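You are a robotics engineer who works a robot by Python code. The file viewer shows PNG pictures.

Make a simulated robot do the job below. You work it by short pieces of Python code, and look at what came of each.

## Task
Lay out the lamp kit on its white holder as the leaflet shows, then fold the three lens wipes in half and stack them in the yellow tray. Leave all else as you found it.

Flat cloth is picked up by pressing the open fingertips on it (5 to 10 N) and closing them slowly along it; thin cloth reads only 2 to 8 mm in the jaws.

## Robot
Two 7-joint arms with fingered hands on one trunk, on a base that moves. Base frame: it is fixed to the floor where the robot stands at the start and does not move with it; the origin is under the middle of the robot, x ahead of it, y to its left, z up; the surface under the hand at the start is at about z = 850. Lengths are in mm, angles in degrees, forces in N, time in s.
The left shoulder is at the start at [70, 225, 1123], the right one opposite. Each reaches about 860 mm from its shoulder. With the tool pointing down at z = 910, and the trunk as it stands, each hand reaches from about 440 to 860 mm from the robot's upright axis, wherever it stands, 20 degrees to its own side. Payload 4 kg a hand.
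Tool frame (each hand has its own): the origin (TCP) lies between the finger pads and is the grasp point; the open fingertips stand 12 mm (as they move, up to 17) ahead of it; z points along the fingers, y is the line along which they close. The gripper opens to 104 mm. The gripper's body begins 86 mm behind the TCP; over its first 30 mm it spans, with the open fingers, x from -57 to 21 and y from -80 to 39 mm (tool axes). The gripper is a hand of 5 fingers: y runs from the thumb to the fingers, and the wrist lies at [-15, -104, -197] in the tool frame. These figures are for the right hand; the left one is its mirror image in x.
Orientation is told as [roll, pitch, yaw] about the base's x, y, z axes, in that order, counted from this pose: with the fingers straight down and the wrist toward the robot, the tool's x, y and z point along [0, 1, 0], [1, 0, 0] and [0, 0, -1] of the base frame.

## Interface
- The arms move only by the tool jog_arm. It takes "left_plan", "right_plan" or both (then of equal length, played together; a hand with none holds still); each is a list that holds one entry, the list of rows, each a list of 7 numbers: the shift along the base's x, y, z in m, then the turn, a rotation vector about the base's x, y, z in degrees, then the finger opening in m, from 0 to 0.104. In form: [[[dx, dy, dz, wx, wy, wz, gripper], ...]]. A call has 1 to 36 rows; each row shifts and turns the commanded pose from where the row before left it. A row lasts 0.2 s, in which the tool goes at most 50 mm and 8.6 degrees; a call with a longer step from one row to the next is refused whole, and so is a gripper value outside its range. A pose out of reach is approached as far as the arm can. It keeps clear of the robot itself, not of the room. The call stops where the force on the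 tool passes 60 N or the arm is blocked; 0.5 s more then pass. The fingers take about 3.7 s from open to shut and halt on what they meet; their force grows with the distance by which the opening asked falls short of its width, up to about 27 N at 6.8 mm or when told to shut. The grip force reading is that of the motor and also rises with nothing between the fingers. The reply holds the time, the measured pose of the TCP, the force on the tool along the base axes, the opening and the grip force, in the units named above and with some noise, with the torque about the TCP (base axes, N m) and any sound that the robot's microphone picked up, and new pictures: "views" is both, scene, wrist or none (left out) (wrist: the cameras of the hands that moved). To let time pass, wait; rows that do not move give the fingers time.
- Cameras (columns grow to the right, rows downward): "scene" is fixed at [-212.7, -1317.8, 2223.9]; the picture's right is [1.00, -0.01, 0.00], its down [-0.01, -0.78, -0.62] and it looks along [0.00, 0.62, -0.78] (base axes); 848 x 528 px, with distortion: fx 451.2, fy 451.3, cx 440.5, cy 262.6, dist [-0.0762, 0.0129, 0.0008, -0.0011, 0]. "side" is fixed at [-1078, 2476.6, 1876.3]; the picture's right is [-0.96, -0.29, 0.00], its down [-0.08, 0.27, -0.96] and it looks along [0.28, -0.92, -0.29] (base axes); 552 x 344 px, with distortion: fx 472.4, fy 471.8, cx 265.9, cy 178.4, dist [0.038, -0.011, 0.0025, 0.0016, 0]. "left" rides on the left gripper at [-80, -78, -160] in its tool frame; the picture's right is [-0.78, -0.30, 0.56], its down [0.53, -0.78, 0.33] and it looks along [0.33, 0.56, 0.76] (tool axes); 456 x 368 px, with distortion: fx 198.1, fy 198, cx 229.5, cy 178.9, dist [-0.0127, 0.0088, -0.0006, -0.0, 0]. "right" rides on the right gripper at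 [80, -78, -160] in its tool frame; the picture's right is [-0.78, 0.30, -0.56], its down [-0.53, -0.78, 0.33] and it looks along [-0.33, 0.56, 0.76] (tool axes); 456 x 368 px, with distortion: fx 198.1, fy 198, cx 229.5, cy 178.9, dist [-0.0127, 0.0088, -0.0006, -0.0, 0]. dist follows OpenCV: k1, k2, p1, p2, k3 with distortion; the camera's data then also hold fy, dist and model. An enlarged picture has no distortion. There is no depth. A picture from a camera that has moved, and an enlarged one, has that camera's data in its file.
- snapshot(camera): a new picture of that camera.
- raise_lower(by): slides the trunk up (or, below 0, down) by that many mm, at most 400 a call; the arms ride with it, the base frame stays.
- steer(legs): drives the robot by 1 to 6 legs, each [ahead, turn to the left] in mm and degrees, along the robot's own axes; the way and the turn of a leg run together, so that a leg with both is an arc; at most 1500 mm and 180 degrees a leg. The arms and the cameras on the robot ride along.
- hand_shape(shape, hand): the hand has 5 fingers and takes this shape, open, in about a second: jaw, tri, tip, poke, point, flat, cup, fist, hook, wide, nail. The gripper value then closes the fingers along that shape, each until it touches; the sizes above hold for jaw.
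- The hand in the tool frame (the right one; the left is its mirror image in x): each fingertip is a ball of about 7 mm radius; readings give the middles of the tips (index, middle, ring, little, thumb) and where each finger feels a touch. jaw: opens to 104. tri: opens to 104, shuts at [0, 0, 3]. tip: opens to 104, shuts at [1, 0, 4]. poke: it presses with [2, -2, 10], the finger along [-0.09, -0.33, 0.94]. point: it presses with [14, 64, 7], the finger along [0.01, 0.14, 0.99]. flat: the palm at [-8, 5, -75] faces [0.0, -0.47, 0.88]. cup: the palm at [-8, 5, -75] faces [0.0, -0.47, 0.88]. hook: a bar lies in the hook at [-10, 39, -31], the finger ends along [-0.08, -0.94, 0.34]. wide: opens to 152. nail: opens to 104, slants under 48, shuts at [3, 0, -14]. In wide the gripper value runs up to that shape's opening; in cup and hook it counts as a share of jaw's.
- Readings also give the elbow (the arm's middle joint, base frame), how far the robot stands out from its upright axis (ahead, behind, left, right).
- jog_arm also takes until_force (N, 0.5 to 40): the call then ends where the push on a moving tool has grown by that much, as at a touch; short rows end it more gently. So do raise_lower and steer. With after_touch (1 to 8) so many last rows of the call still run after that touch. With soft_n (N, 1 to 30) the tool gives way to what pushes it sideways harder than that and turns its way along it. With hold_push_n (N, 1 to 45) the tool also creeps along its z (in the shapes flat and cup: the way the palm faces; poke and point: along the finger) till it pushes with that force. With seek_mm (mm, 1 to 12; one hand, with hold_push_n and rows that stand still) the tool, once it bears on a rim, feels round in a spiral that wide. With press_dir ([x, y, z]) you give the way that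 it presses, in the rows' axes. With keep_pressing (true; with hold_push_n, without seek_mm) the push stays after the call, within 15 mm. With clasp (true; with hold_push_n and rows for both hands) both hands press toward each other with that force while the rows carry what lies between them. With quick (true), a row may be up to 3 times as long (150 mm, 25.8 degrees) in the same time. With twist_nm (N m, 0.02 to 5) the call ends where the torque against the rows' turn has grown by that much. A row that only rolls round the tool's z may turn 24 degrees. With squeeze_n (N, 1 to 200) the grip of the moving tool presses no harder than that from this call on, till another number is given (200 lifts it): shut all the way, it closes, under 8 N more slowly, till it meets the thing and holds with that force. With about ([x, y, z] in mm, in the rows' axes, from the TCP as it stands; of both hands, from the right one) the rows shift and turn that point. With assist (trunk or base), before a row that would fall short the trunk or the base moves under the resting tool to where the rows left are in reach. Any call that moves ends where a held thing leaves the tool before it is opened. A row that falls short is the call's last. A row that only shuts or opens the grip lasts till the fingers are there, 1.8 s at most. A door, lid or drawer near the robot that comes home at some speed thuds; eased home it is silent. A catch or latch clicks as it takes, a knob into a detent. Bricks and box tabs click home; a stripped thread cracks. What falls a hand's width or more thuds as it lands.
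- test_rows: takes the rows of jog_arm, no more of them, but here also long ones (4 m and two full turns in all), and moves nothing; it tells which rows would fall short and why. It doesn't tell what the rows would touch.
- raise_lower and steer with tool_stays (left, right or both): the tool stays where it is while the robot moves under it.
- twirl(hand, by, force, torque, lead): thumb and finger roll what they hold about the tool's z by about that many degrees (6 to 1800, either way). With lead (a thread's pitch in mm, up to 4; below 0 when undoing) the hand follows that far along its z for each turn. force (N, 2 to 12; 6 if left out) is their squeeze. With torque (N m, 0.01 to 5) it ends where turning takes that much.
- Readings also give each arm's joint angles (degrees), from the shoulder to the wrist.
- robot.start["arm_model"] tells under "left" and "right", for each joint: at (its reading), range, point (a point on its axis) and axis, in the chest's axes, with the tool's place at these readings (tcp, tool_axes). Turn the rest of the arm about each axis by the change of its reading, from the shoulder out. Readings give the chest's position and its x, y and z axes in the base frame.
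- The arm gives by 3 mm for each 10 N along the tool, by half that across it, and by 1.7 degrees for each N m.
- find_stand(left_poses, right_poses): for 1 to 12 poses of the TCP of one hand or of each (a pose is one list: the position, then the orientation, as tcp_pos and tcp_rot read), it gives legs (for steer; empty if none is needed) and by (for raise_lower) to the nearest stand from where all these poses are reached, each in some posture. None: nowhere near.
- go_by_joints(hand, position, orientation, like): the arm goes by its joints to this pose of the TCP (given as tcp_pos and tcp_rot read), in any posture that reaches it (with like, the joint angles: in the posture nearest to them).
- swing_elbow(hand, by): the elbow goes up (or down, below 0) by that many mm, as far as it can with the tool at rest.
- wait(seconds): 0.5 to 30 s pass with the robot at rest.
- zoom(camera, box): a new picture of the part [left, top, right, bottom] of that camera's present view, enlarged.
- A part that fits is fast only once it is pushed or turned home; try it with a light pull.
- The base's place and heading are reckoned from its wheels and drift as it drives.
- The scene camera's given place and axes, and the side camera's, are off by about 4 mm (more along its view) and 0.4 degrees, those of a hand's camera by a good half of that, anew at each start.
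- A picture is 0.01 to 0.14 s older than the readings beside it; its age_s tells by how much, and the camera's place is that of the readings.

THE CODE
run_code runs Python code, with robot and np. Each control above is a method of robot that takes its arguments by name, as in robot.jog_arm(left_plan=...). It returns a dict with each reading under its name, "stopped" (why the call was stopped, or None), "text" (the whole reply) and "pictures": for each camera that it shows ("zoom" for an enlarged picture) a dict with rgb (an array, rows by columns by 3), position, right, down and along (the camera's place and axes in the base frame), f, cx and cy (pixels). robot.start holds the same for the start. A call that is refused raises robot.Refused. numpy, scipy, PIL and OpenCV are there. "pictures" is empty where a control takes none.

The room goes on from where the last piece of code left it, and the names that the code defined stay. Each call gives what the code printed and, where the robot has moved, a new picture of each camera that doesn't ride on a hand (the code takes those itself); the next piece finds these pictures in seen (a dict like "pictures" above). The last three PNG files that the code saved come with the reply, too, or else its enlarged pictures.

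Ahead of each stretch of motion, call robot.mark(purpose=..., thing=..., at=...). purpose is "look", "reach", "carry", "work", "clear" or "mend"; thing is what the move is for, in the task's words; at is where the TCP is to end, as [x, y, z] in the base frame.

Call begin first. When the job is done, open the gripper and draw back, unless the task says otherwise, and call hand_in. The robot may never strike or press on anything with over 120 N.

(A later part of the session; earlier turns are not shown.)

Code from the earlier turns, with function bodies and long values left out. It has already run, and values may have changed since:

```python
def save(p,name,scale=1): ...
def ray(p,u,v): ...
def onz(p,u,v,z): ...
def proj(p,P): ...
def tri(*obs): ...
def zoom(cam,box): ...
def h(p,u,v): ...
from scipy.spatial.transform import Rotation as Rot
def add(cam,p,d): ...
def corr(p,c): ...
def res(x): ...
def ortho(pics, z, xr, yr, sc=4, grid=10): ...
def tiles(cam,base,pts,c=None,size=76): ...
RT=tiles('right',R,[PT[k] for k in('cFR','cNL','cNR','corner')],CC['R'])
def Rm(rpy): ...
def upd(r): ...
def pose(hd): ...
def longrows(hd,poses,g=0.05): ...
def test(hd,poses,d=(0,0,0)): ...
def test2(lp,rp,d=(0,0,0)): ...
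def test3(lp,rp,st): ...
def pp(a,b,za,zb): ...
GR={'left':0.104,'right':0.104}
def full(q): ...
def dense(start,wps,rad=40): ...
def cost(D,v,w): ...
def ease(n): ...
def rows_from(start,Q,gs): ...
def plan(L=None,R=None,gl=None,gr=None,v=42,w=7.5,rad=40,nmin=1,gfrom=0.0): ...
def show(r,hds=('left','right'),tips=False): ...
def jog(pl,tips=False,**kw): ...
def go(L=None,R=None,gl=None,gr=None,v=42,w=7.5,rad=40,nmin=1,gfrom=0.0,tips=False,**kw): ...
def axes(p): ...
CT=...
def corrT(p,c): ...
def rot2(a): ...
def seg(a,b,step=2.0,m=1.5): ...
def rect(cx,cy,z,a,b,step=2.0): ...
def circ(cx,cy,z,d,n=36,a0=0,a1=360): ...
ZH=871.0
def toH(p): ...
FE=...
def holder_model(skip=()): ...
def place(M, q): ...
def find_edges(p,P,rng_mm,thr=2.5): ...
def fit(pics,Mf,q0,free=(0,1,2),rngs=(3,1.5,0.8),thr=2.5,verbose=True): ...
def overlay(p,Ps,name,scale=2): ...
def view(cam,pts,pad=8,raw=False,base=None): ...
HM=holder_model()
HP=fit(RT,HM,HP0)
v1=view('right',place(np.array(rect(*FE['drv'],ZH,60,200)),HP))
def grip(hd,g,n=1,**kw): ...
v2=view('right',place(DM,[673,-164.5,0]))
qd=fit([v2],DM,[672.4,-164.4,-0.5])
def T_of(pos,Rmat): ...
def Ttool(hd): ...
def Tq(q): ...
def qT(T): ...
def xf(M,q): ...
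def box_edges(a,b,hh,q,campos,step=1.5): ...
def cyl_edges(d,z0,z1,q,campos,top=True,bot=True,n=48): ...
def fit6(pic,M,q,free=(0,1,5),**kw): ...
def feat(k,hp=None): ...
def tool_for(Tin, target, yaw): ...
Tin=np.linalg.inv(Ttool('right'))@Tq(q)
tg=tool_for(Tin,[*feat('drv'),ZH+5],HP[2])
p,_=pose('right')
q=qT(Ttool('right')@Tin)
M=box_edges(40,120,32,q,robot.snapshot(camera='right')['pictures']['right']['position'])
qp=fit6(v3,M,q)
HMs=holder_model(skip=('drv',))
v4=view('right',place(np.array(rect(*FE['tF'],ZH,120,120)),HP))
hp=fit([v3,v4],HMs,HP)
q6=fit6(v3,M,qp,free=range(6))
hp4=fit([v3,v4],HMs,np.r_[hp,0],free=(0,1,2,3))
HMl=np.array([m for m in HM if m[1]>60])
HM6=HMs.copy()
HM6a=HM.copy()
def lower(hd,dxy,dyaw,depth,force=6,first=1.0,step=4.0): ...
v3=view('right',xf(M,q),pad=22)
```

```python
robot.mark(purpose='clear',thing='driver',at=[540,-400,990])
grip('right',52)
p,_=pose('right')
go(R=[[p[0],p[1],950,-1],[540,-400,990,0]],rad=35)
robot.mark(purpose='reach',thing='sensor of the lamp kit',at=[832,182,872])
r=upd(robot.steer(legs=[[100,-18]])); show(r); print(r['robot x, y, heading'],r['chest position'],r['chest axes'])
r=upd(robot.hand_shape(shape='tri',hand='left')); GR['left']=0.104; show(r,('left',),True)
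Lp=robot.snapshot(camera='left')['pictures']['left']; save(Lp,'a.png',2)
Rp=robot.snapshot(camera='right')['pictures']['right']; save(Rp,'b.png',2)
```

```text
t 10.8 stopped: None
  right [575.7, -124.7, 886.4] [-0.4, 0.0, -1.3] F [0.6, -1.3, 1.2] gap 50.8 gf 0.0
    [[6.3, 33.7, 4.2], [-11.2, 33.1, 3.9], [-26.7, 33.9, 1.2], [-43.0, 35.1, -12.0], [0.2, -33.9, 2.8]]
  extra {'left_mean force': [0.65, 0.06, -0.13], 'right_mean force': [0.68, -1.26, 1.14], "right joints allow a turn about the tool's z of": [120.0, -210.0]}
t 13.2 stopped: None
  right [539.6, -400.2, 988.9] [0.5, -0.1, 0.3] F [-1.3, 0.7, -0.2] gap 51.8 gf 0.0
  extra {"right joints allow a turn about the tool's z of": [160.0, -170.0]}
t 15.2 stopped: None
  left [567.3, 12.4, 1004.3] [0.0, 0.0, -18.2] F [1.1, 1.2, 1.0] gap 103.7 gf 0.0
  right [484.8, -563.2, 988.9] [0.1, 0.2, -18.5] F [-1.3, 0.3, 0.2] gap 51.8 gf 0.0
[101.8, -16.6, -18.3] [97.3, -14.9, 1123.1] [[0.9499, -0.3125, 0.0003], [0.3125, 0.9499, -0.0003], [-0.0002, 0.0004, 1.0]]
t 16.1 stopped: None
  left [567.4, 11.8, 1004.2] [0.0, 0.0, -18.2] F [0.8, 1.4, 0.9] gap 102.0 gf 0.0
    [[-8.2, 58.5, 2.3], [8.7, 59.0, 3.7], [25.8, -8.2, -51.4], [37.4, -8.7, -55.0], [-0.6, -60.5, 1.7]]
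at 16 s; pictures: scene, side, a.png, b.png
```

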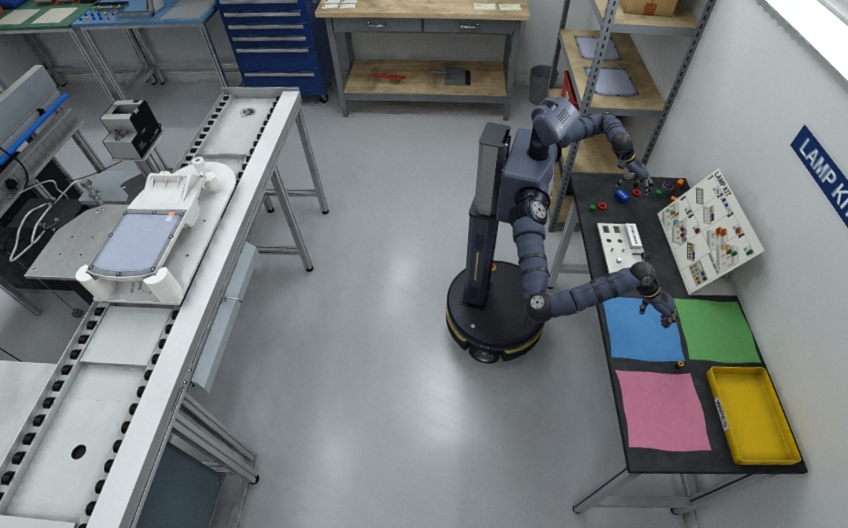

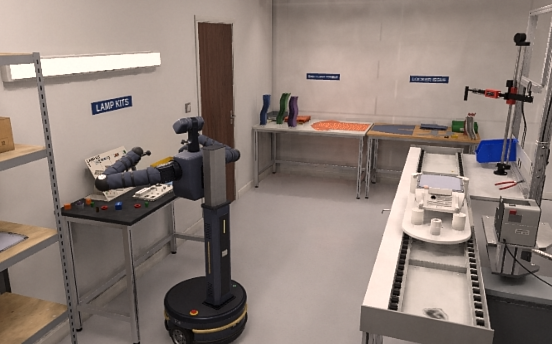

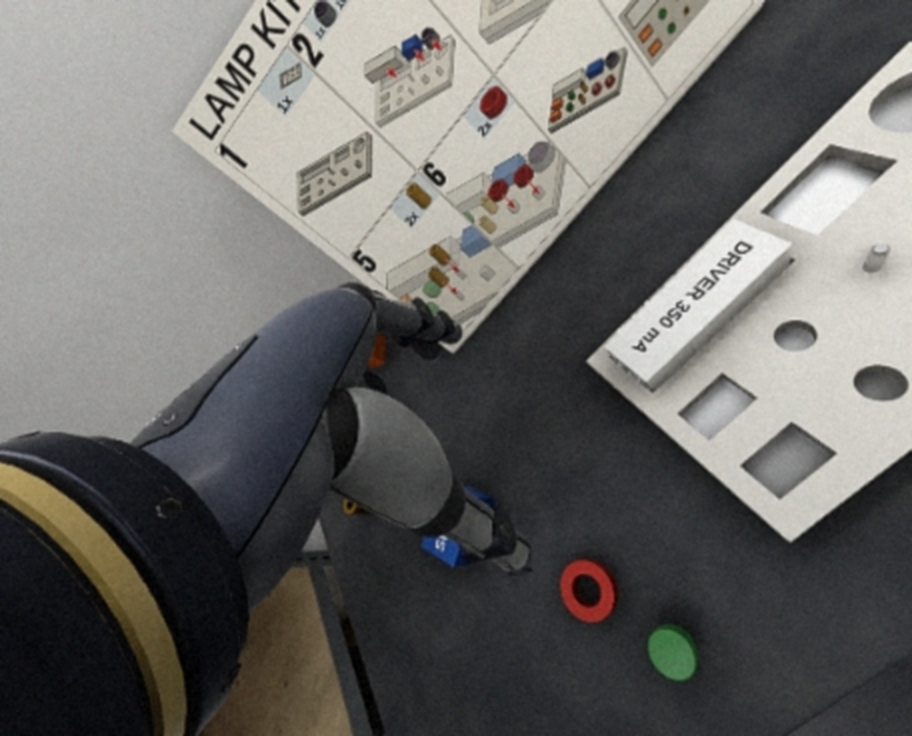

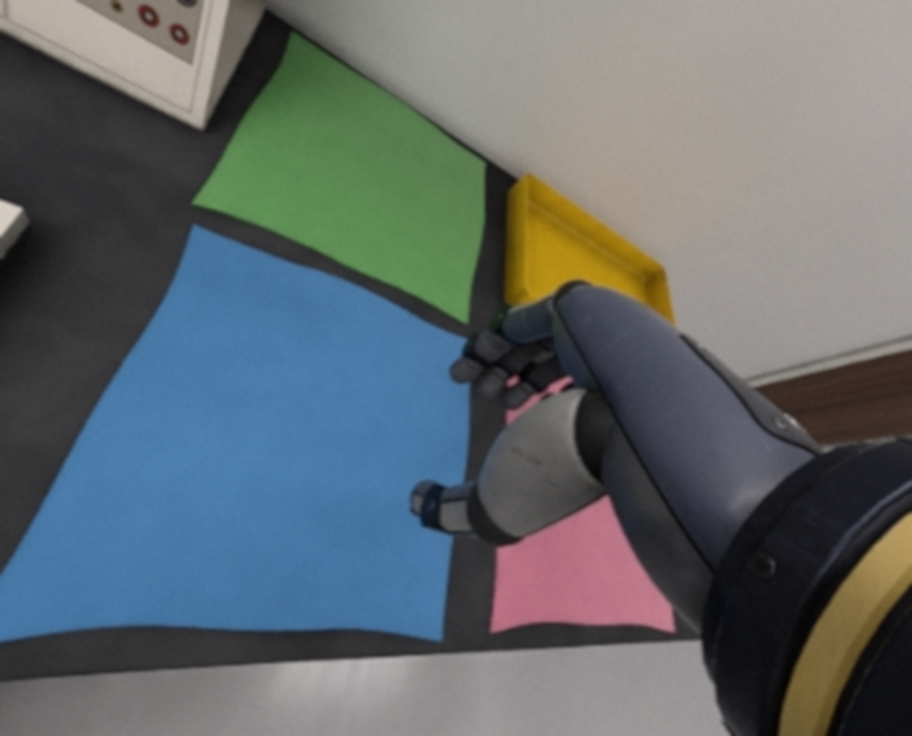

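```python
ZH=872.0
FE={k:v*290/291 for k,v in FE.items()}
SH={'out':('r',160,290),'drv':('r',42.4,122.4),'surge':('r',38.4,58.4),'sensor':('c',48.4),'tF':('r',24.4,38.4),'tN':('r',24.4,38.4),'gF':('c',20.4),'gN':('c',20.4)}
FE['out']=np.zeros(2)
def shp(k,c=None,s=None):
    c=FE[k] if c is None else c; s=SH[k][1:] if s is None else s
    return rect(c[0],c[1],ZH,s[0],s[1],2.0 if s[1]<100 else 3.5) if SH[k][0]=='r' else circ(c[0],c[1],ZH,s[0],int(s[0]*1.6))
def holder_model(skip=()): return np.array(sum([shp(k) for k in SH if k not in skip],[]))
hp0=fit(RT,np.array(shp('out')),HP)
for k in SH:
    if k=='out': continue
    q0=np.r_[FE[k],SH[k][1:]]
    if SH[k][0]=='r':
        base=np.array(rect(0,0,ZH,*SH[k][1:]))
        def gen(q,base=base,k=k):
            P=base.copy();P[:,0]=P[:,0]*q[2]/SH[k][1]+q[0];P[:,1]=P[:,1]*q[3]/SH[k][2]+q[1];return place(P,hp0)
    else: gen=lambda q:place(np.array(circ(q[0],q[1],ZH,q[2],48)),hp0)
    print(k,FE[k],end=' '); qq=fit(RT,gen,q0,free=range(len(q0))); FE[k]=qq[:2]
for k,dd,zz in(('pF',5.3,892.4),('pN',5.3,892.4),('rL',15,888.4),('rR',15,888.4)):
    gen=lambda q:place(np.array(circ(q[0],q[1],zz,q[2],32)),hp0)
    print(k,FE[k],end=' '); fit(RT,gen,np.r_[FE[k],dd],free=range(3),rngs=(1.5,1,0.6))
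HMs=holder_model(skip=('drv',))
va=view('left',place(np.array(rect(-10,80,ZH,140,130)),HP)); vb=view('left',place(np.array(rect(10,-20,ZH,120,130)),HP))
hp=fit([va,vb],HMs,np.r_[HP,0],free=(0,1,2,3),rngs=(6,3,1.5,.8)); overlay(va,[place(HMs,hp)],'a.png');overlay(vb,[place(HMs,hp)],'b.png')
print(hp0)
Sd3=view('side',[[832,182,850],[832,182,890]])
SM=lambda q:xf(cyl_edges(46,0,q[6],q,Sd3['position']),q)
```

```text
fit [ 523.14 -197.73   -2.82] n 308 inl 305 med 0.04
drv [47.84 69.81] fit [ 47.91  70.13  42.52 122.29] n 232 inl 224 med 0.06
surge [ 48.17 -40.18] fit [ 47.99 -39.74  38.45  58.8 ] n 158 inl 152 med 0.03
sensor [  45.13 -110.09] fit [  44.99 -109.93   48.36] n 60 inl 58 med 0.07
tF [ -6.3  111.64] fit [ -6.06 112.04  24.46  38.43] n 115 inl 114 med 0.05
tN [-51.09 111.59] fit [-51.11 111.95  24.67  38.68] n 52 inl 52 med 0.03
gF [-6.04 49.84] fit [-6.05 50.15 20.47] n 54 inl 51 med 0.01
gN [-51.09  49.72] fit [-51.12  50.1   20.61] n 91 inl 91 med 0.03
pF [-5.94 -4.99] fit [-6.17 -4.76  5.  ] n 64 inl 64 med 0.03
pN [-50.84  -5.04] fit [-51.17  -4.77   4.95] n 64 inl 64 med 0.03
rL [-35.03 -57.63] fit [-35.25 -57.72  14.81] n 39 inl 39 med 0.04
rR [ -34.9 -114. ] fit [ -35.18 -113.66   14.83] n 40 inl 40 med 0.05
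fit [ 523.72 -198.2    -2.94    0.22] n 527 inl 512 med 0.11
[ 523.14 -197.73   -2.82]
at 16 s; pictures: a.png, b.png
```

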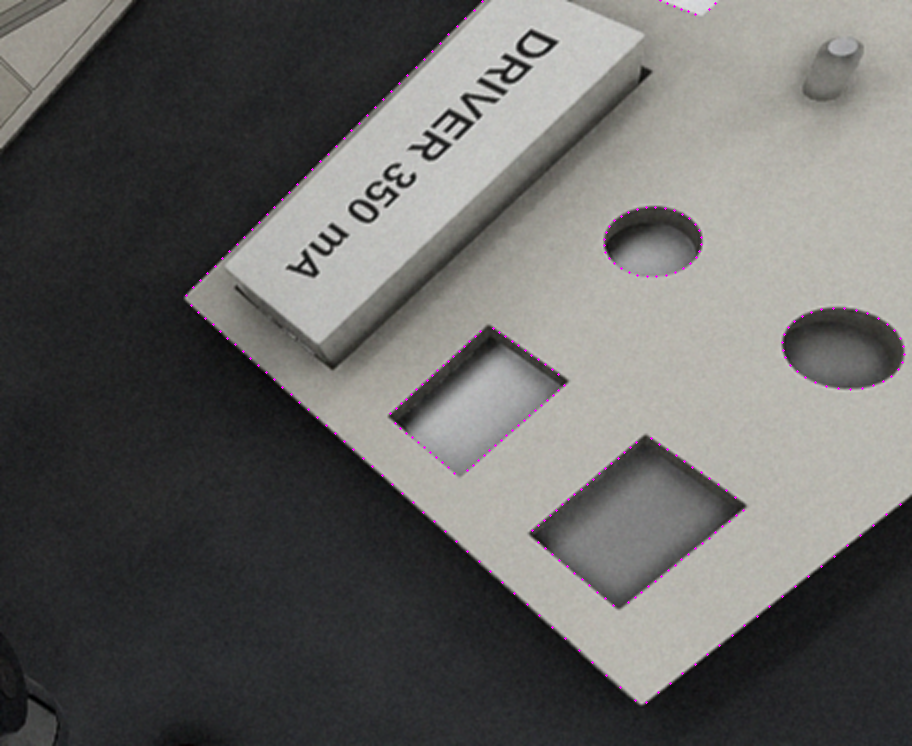

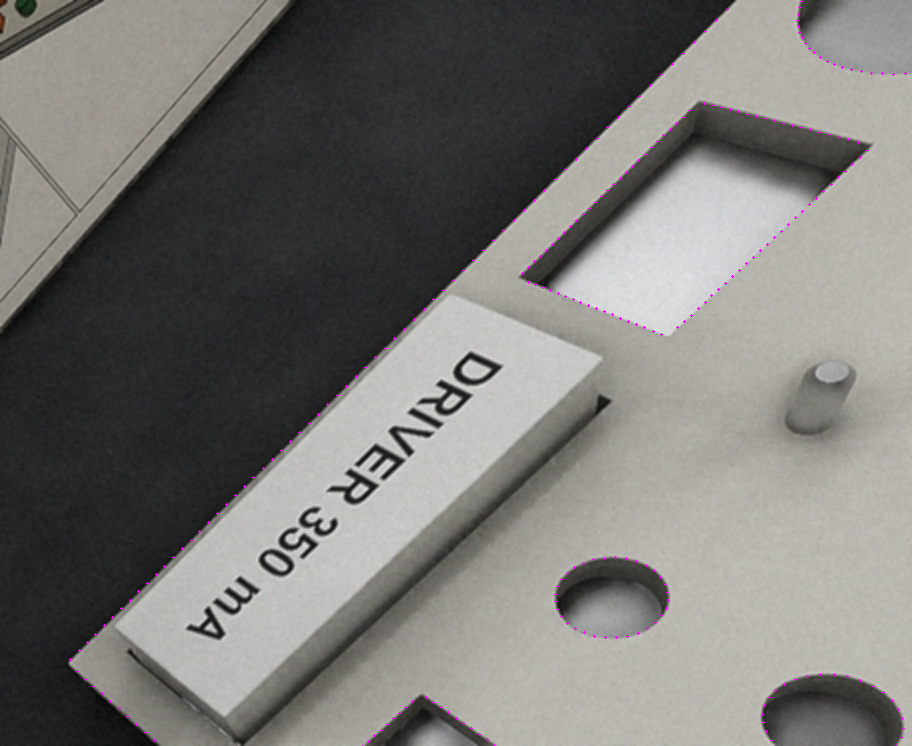

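```python
FE.update({k:np.array(v,float) for k,v in dict(drv=(48,70),surge=(48,-40),sensor=(45,-110),tF=(-6,112),tN=(-51,112),gF=(-6,50),gN=(-51,50),pF=(-6,-5),pN=(-51,-5),rL=(-35,-58),rR=(-35,-114)).items()})
SH={'out':('r',160,290),'drv':('r',42.5,122.5),'surge':('r',38.5,58.5),'sensor':('c',48.4),'tF':('r',24.5,38.5),'tN':('r',24.5,38.5),'gF':('c',20.5),'gN':('c',20.5)}
HP=np.array([523.7,-198.1,-2.93])
go(L=[[800,170,960,-25],[832,182,918,-25]],gl=64,tips=True)
def cylfit(hd,d,z1,q,inner=None,z0=0,pad=14,name='a.png',extra=None,rngs=(3,1.5,.8),free=(0,1)):
    b=robot.snapshot(camera=hd)['pictures'][hd]
    M=cyl_edges(d,z0,z1,q,b['position'])
    if inner: M=np.r_[M,circ(0,0,z1,inner,32)]
    if extra is not None: M=np.r_[M,extra(q,b['position'])]
    v=view(hd,xf(M,q),pad=pad,base=b); q=fit6(v,M,q,free=free,rngs=rngs); overlay(v,[xf(M,q)],name); return q,v,M
q,v,M=cylfit('left',46,25,np.array([832,182,850,0,0,0.]))
```

```text
t 18.9 stopped: None
  left [831.9, 181.7, 917.7] [-0.1, -0.1, -25.1] F [0.8, 1.5, -0.2] gap 63.5 gf 0.1
    [[-7.6, 38.9, 4.5], [9.3, 38.7, 3.5], [24.5, -7.2, -54.9], [36.8, -7.9, -62.4], [0.1, -39.2, 2.6]]
  extra {"left joints allow a turn about the tool's z of": [70.0, -140.0]}
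fit [831.81 180.7  850.     0.     0.     0.  ] n 69 inl 34 med 0.31
at 19 s; pictures: scene, side, a.png
```

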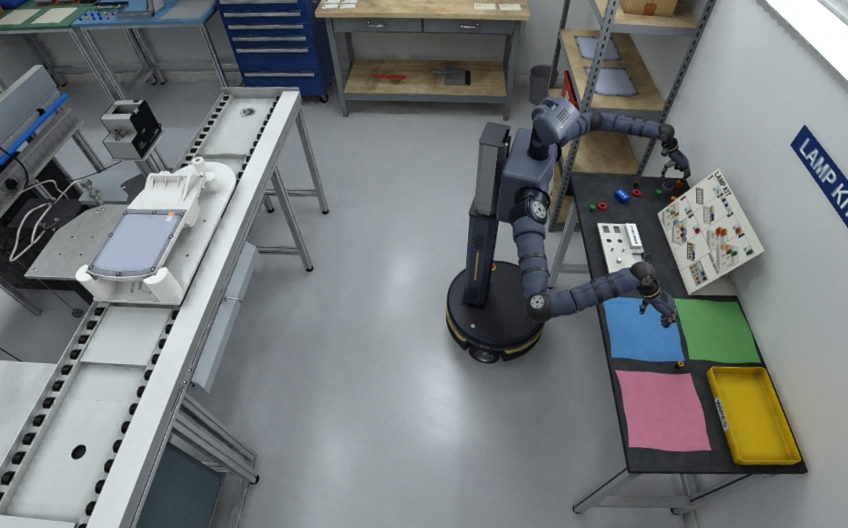

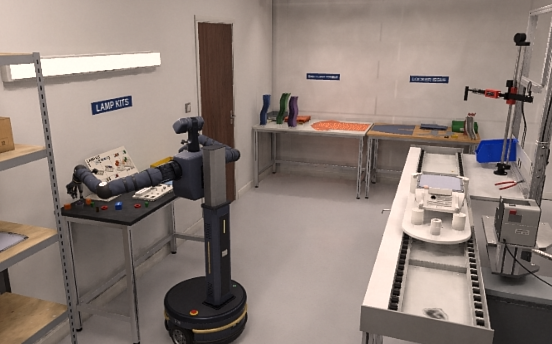

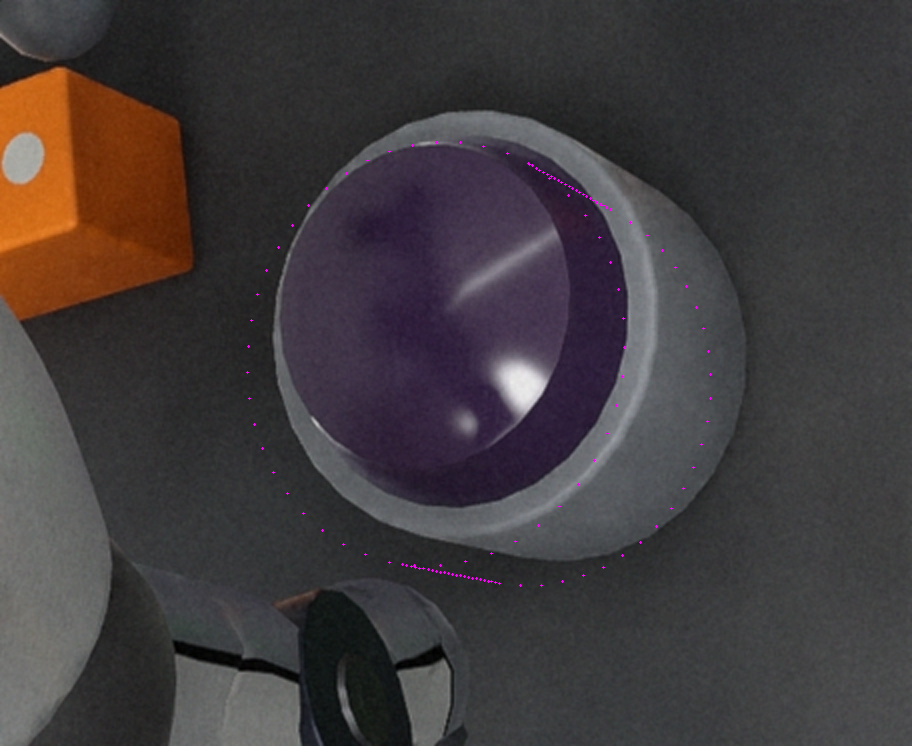

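```python
from scipy.ndimage import gaussian_filter
def coarse(p,M,q,rng=6,step=0.5,yaws=(0,)):
    img=p['rgb'].astype(float); gx=np.stack([gaussian_filter(img[...,c],1.5,order=(0,1)) for c in range(3)],-1); gy=np.stack([gaussian_filter(img[...,c],1.5,order=(1,0)) for c in range(3)],-1)
    H_,W_=img.shape[:2]; best=(-1,None)
    for dy_ in yaws:
      q1=np.array(q,float); q1[5]+=dy_; P=xf(M,q1)
      uv=proj(p,P[:,:3]); tv=proj(p,P[:,:3]+0.5*P[:,3:])-uv; tv/=np.linalg.norm(tv,axis=1,keepdims=True); n=np.stack([-tv[:,1],tv[:,0]],1)
      Jx=proj(p,P[:,:3]+[1,0,0])-uv; Jy=proj(p,P[:,:3]+[0,1,0])-uv
      for dx in np.arange(-rng,rng+.01,step):
        for dy in np.arange(-rng,rng+.01,step):
            w=np.round(uv+dx*Jx+dy*Jy).astype(int); ok=(w[:,0]>=0)&(w[:,0]<W_)&(w[:,1]>=0)&(w[:,1]<H_); w=w[ok]
            g=np.linalg.norm(gx[w[:,1],w[:,0]]*n[ok,0:1]+gy[w[:,1],w[:,0]]*n[ok,1:2],axis=1)
            sc=np.minimum(g,6).sum()
            if sc>best[0]: best=(sc,q1+[dx,dy,0,0,0,0])
    return best[1]
def cylfit(hd,d,z1,q,inner=None,z0=0,pad=14,name='a.png',extra=None,rng=6,free=(0,1)):
    b=robot.snapshot(camera=hd)['pictures'][hd]
    M=cyl_edges(d,z0,z1,q,b['position'])
    if inner: M=np.r_[M,circ(0,0,z1,inner,32)]
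    if extra is not None: M=np.r_[M,extra(q,b['position'])]
    v=view(hd,xf(M,q),pad=pad,base=b); q=coarse(v,M,q,rng); q=fit6(v,M,q,free=free,rngs=(1.2,.8,.6),thr=1.5); overlay(v,[xf(M,q)],name); return q,v,M
q=coarse(v,M,np.array([832,182,850,0,0,0.]),8); print(q)
def gen(x):
    P=M.copy();P[:,:2]*=x[6]/46;P[:,2]*=x[7]/25;return xf(P,x)
x=fit([v],gen,np.r_[q,46,25],free=(0,1,6,7),rngs=(1.5,1,.6),thr=1.5); overlay(v,[gen(x)],'a.png')
```

```text
[830.5 176.  850.    0.    0.    0. ]
fit [830.57 175.89 850.     0.     0.     0.    46.29  25.94] n 119 inl 118 med 0.08
at 19 s; pictures: a.png
```

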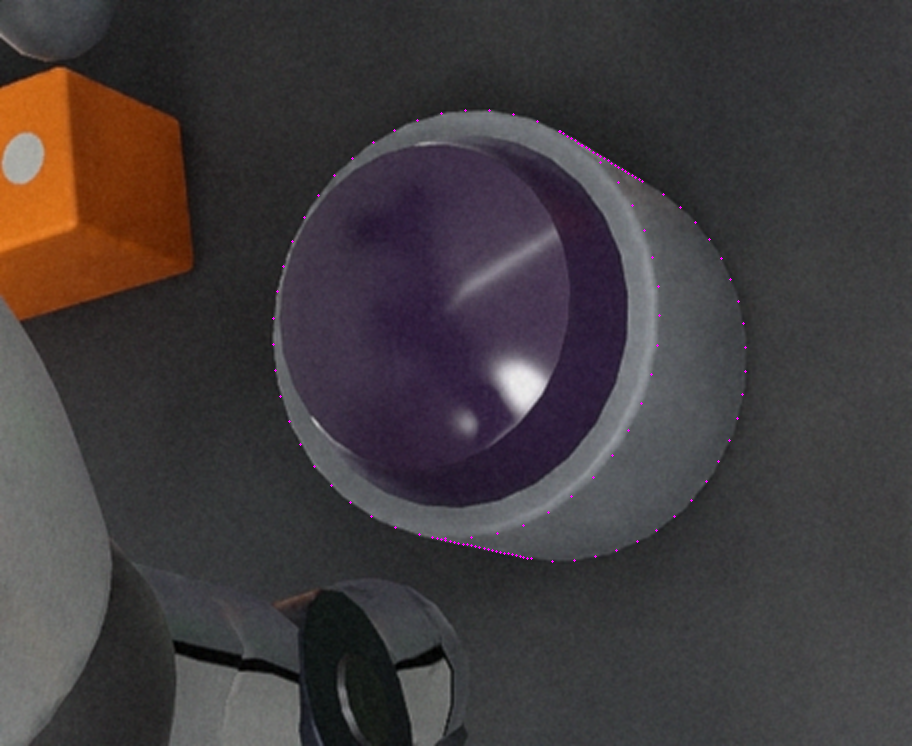

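```python
def boxfit(hd,a,b_,hh,q,pad=14,name='a.png',rng=5,free=(0,1,5),yaws=(-3,0,3)):
    b=robot.snapshot(camera=hd)['pictures'][hd]
    M=box_edges(a,b_,hh,q,b['position'],1.0)
    v=view(hd,xf(M,q),pad=pad,base=b); q=coarse(v,M,q,rng,yaws=yaws); q=fit6(v,M,q,free=free,rngs=(1.5,1,.6),thr=1.5); overlay(v,[xf(M,q)],name); return q,v,M
qB,_,_=boxfit('left',22,36,28,np.array([833.2,92.2,850,0,0,53.7]),name='b.png')
go(L=[[830.8,176.5,900,-25],[830.6,175.9,873.5,-25]],gl=60,v=22)
r=grip('left',0,squeeze_n=12)
q,v,M=cylfit('left',46,26,np.array([830.6,175.9,850,0,0,0.]),rng=3)
Tin=np.linalg.inv(Ttool('left'))@Tq(q); print(qT(Tin))
```

```text
fit [832.83  89.98 850.     0.     0.    55.19] n 208 inl 186 med 0.11
t 20.1 stopped: None
  left [830.6, 176.0, 873.2] [-0.1, 0.0, -25.1] F [0.4, 0.4, 1.4] gap 59.5 gf 0.1
  extra {"left joints allow a turn about the tool's z of": [70.0, -140.0]}
t 22.0 stopped: None
  left [830.7, 176.1, 873.4] [-0.1, -0.1, -25.0] F [0.4, 0.5, 1.5] gap 38.0 gf 8.7
    [[-7.8, 22.6, 3.3], [8.6, 23.7, 3.2], [24.9, -7.5, -62.1], [36.4, -6.4, -67.0], [-0.9, -31.2, 3.3]]
  extra {'left_mean force': [0.46, 0.53, 1.38], 'left_touch': [[-7.1, 18.6, 3.2], [7.9, 18.2, 3.9], None, None, [-1.0, -25.6, 3.4]], 'right_mean force': [-0.08, -0.1, -0.87], "left joints allow a turn about the tool's z of": [70.0, -140.0]}
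fit [830.18 176.89 850.     0.     0.     0.  ] n 108 inl 92 med 0.09
[ -0.84   0.53 -23.4    0.13   0.05  25.  ]
at 22 s; pictures: scene, side, b.png, a.png
```

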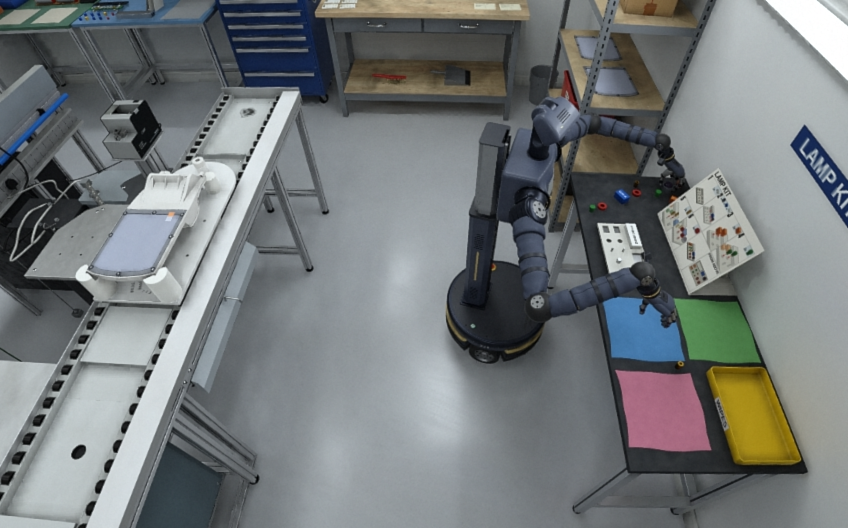

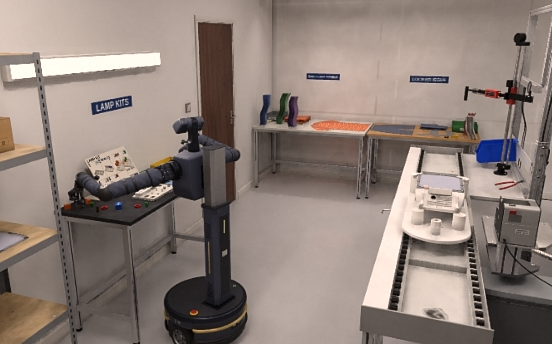

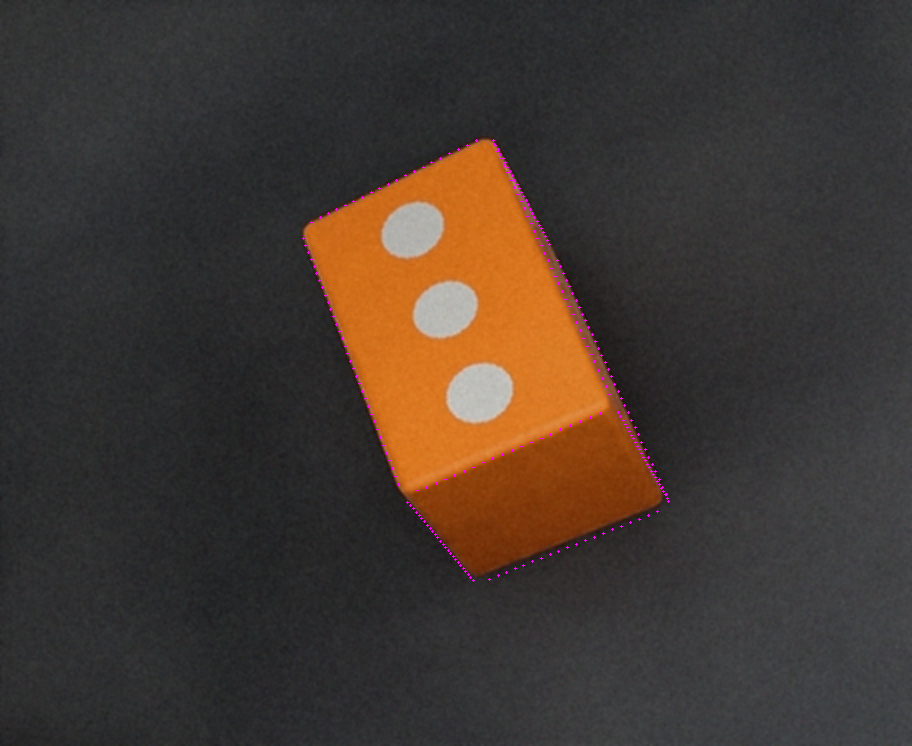

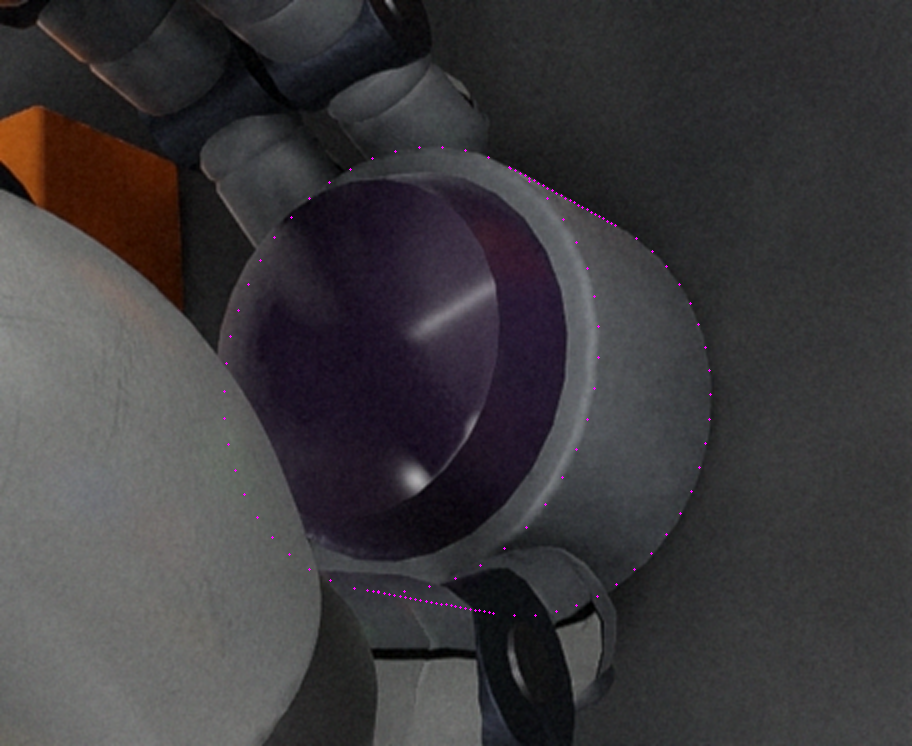

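```python
def tool_at(Tin,target,ty):
    return [*(np.array(target)-Rm([0,0,ty])@Tin[:3,3]),ty]
tg=tool_at(Tin,[*feat('sensor'),ZH+5],-35)
robot.mark(purpose='carry',thing='sensor to its round pocket',at=[tg[0],tg[1],884])
p,_=pose('left')
go(L=[[p[0],p[1],935,-25],[660,70,950,-28],[tg[0]+5,tg[1]+15,945,-35],tg],rad=45)
def holderfit(hd,skip,centres,name='b.png',size=110,extra=None):
    Ms=holder_model(skip=skip)
    if extra is not None: Ms=np.r_[Ms,extra]
    b=robot.snapshot(camera=hd)['pictures'][hd]
    vs=[view(hd,place(np.array(rect(c[0],c[1],ZH,size,size)),HP),base=b,pad=2) for c in centres]
    hp=fit(vs,Ms,HP,rngs=(3,1.5,.8)); hp4=fit(vs,Ms,np.r_[hp,0],free=(0,1,2,3),rngs=(1,.8))
    return hp,hp4,vs,Ms
q0=qT(Ttool('left')@Tin); print('pred',q0)
q,v,M=cylfit('left',46,26,q0,rng=3,pad=25)
hp,hp4,vs,Ms=holderfit('left',('drv',),[FE['sensor'],(-30,-100)])
print(feat('sensor',hp),feat('sensor',hp4))
overlay(v,[xf(M,q),place(Ms,hp4)],'a.png'); overlay(vs[0],[xf(M,q),place(Ms,hp4)],'b.png')
```

```text
t 26.2 stopped: None
  left [562.6, -310.7, 901.4] [0.3, 0.1, -34.8] F [0.6, -0.5, -0.4] gap 37.6 gf 8.5
  extra {'left_touch': [[-6.8, 17.3, 4.4], [7.3, 18.9, 4.2], None, None, [-0.4, -25.9, 3.3]], "left joints allow a turn about the tool's z of": [120.0, -60.0]}
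pred [ 562.25 -309.66  878.01    0.45    0.01   -9.8 ]
fit [ 562.29 -309.5   878.01    0.45    0.01   -9.8 ] n 105 inl 72 med 0.14
fit [ 523.63 -198.79   -2.9 ] n 336 inl 241 med 0.13
fit [ 523.97 -198.8    -2.92   -0.66] n 329 inl 269 med 0.1
[ 563.01 -310.93] [ 563.31 -310.95]
at 26 s; pictures: scene, side, a.png, b.png
```

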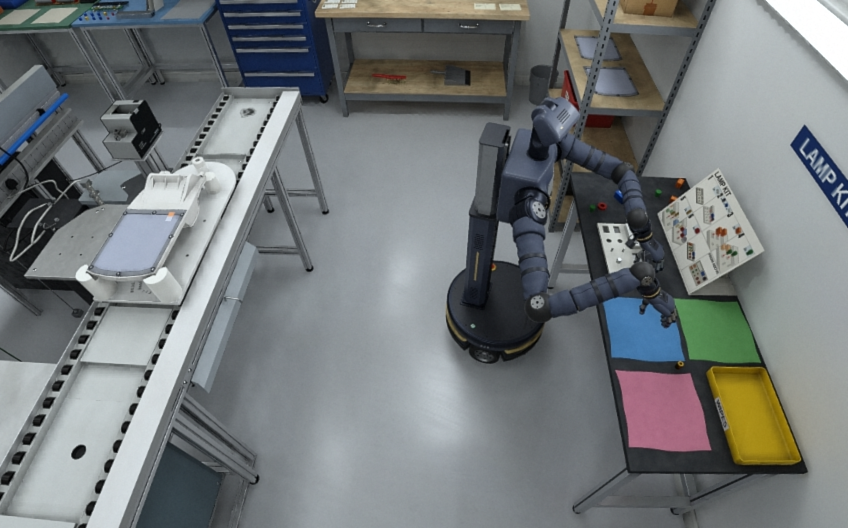

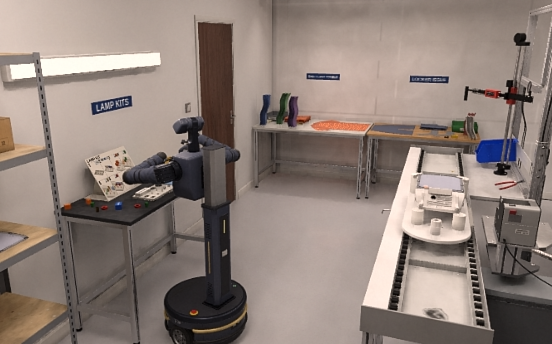

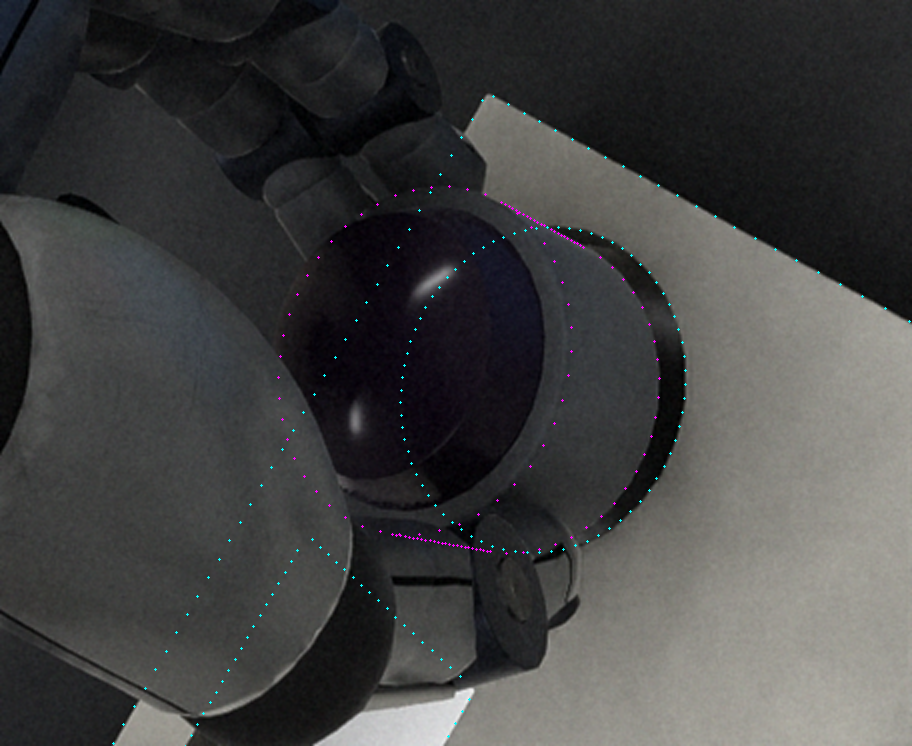

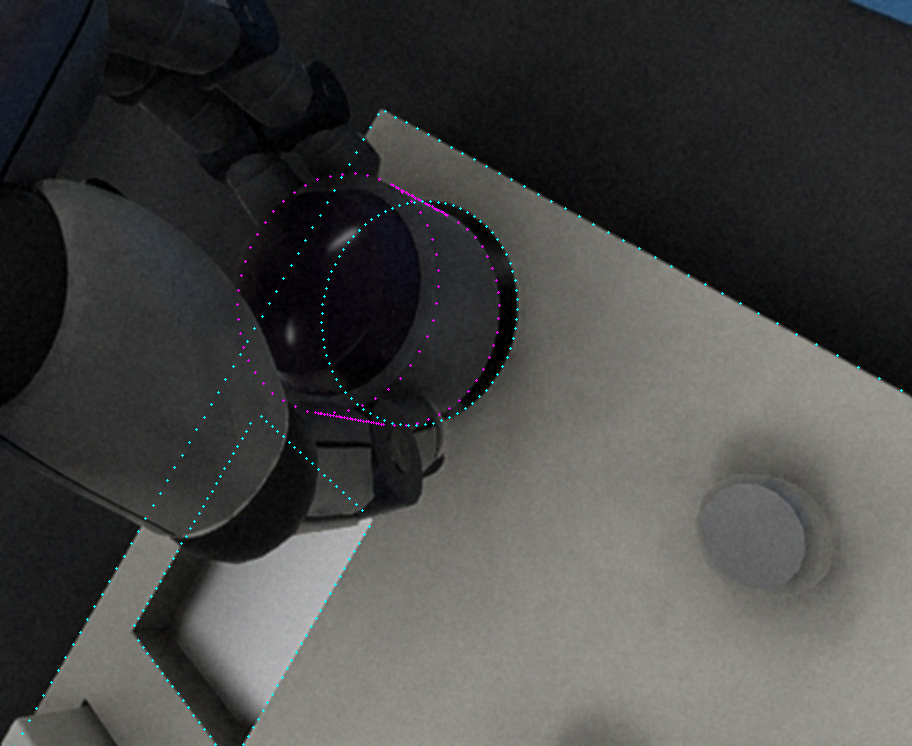

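```python
r=lower('left',(0.85,-1.4),0,20.5)
v=view('left',xf(M,q),pad=25); save(v,'a.png',2)
```

```text
t 28.1 stopped: stopped in row 6 (left hand): the force on the tool changed by as much as was asked; the commanded pose now lies on the row's line, as far along as the tool got
  left [563.6, -312.5, 884.3] [0.3, 0.0, -34.8] F [0.2, 0.8, 2.1] gap 36.7 gf 11.3
  extra {'left_touch': [[-8.6, 19.3, 5.9], [6.8, 18.9, 4.1], None, None, [0.3, -25.0, 3.2]], "left joints allow a turn about the tool's z of": [120.0, -60.0], 'stopped in row 6 (left hand)': "the force on the tool changed by as much as was asked; the commanded pose now lies on the row's line, as far along as the tool got"}
at 28 s; pictures: scene, side, a.png
```

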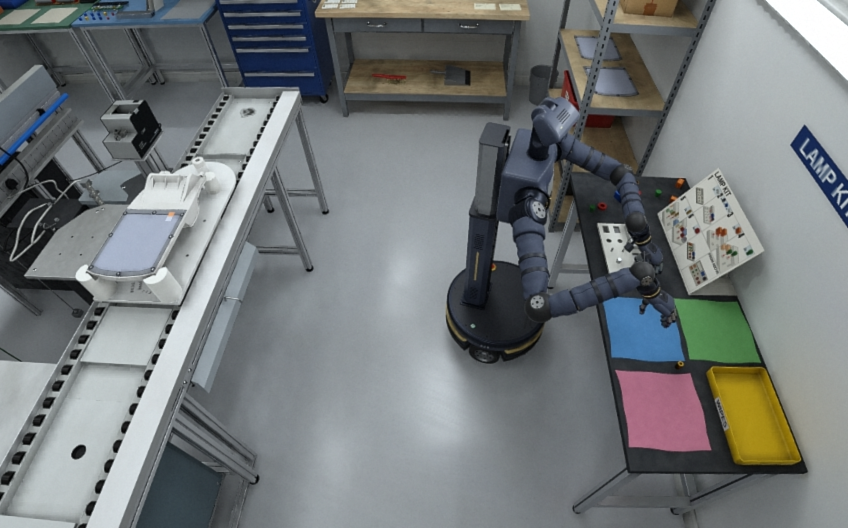

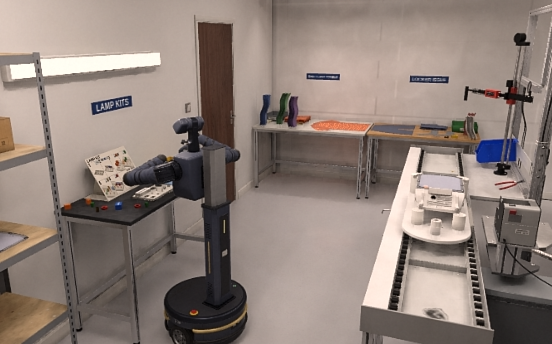

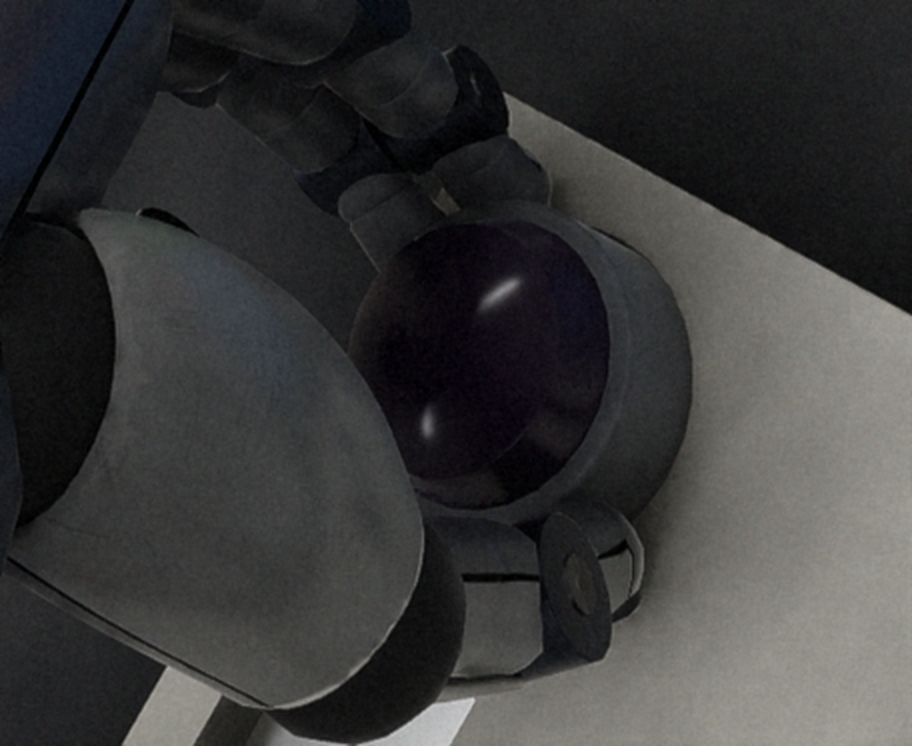

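```python
_show=show
def show(r,hds=('left','right'),tips=False):
    print('t',r['clock'],'stopped:',(r['stopped'] or '')[:70])
    for hd in hds:
        print(' ',hd,r[hd+'_tcp_pos'],r[hd+'_tcp_rot'],'F',r[hd+'_wrist_force'],'gap',r[hd+'_finger_gap'],'gf',r[hd+'_finger_force'])
        if tips: print('    tips',r[hd+'_fingertips'])
        if r.get(hd+'_touch'): print('    touch',r[hd+'_touch'])
    for k,v in r.items():
        if k not in robot.start and not any(s in k for s in('touch','mean force','joints allow','stopped in')): print('  extra',k,v)
robot.mark(purpose='clear',thing='sensor',at=[563,-312,935])
grip('left',55)
robot.mark(purpose='reach',thing='surge block of the lamp kit',at=[598,115,877])
p,_=pose('left')
go(L=[[p[0],p[1],945,-35],[595,95,945,26],[598,114.5,915,28.2]],gl=54,rad=35)
q,v,M=boxfit('left',36,56,32,np.array([598,114.5,850,0,0,28.2]))
fit6(v,M,q,free=range(6),rngs=(1,.6))
s_=view('scene',place(HM,HP),pad=4); save(s_,'b.png')
```

```text
t 29.6 stopped: 
  left [563.9, -311.9, 884.1] [0.3, 0.1, -34.8] F [0.9, 1.0, 2.1] gap 57.4 gf 9.8
    tips [[-7.7, 35.0, 4.2], [8.9, 36.3, 3.5], [25.6, -6.6, -56.5], [37.4, -8.4, -63.3], [-0.1, -35.8, 3.7]]
    touch [None, [5.1, 35.5, 11.7], None, None, None]
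t 30.2 stopped: stopped in row 2 (left hand): the held thing left the tool; the comman
  left [564.2, -311.7, 899.1] [0.3, 0.1, -34.8] F [0.1, 0.6, 0.5] gap 53.4 gf 0.0
Traceback (most recent call last):
  File "code24", line 5, in boxfit
    v=view(hd,xf(M,q),pad=pad,base=b); q=coarse(v,M,q,rng,yaws=yaws); q=fit6(v,M,q,free=free,rngs=(1.5,1,.6),thr=1.5); overlay(v,[xf(M,q)],name); return q,v,M
                                                                        ~~~~^^^^^^^^^^^^^^^^^^^^^^^^^^^^^^^^^^^^^^^^^
  File "code17", line 26, in fit6
    def fit6(pic,M,q,free=(0,1,5),**kw): return fit([pic],lambda q:xf(M,q),q,free=free,**kw)
                                                ~~~^^^^^^^^^^^^^^^^^^^^^^^^^^^^^^^^^^^^^^^^^
  File "code15", line 54, in fit
    s=least_squares(rs,q[free],loss='cauchy',f_scale=0.2); q[free]=s.x
  File "code15", line 53, in rs
    return np.concatenate([((proj(p,P[i,:3])-E)*n).sum(1)/k for p,(i,E,n,k) in zip(pics,ed) if len(i)])
           ~~~~~~~~~~~~~~^^^^^^^^^^^^^^^^^^^^^^^^^^^^^^^^^^^^^^^^^^^^^^^^^^^^^^^^^^^^^^^^^^^^^^^^^^^^^^
ValueError: need at least one array to concatenate
at 30 s; pictures: scene, side, 161_zoom.png
```

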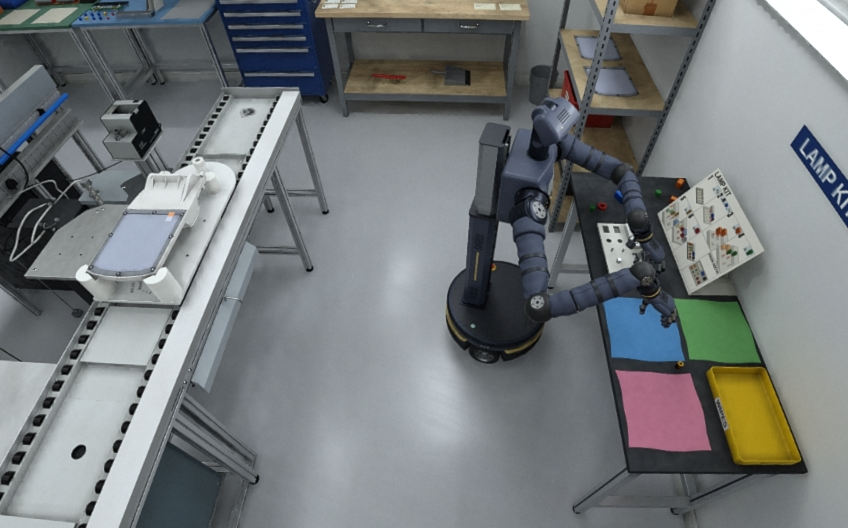

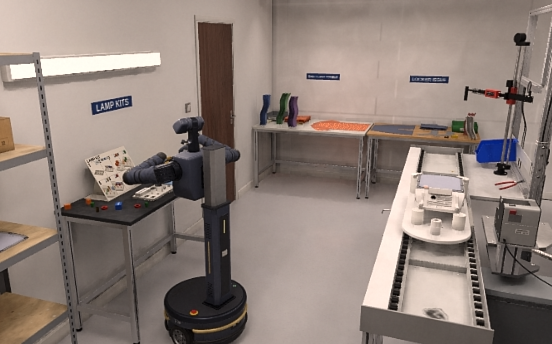

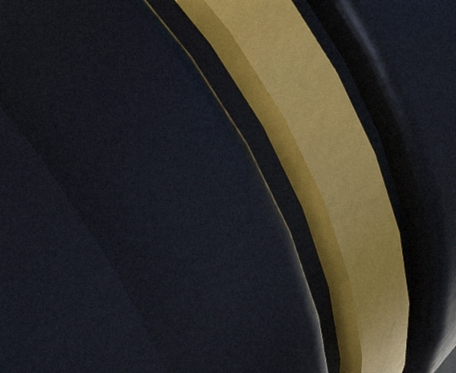

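```python
q,v,M=cylfit('left',46,26,np.array([*feat('sensor'),860,0,0,0.]),rng=2,pad=25)
s_=view('side',place(HM,HP),pad=4); save(s_,'b.png',2)
```

```text
fit [ 564.73 -310.28  860.      0.      0.      0.  ] n 102 inl 78 med 0.14
at 30 s; pictures: a.png, b.png
```

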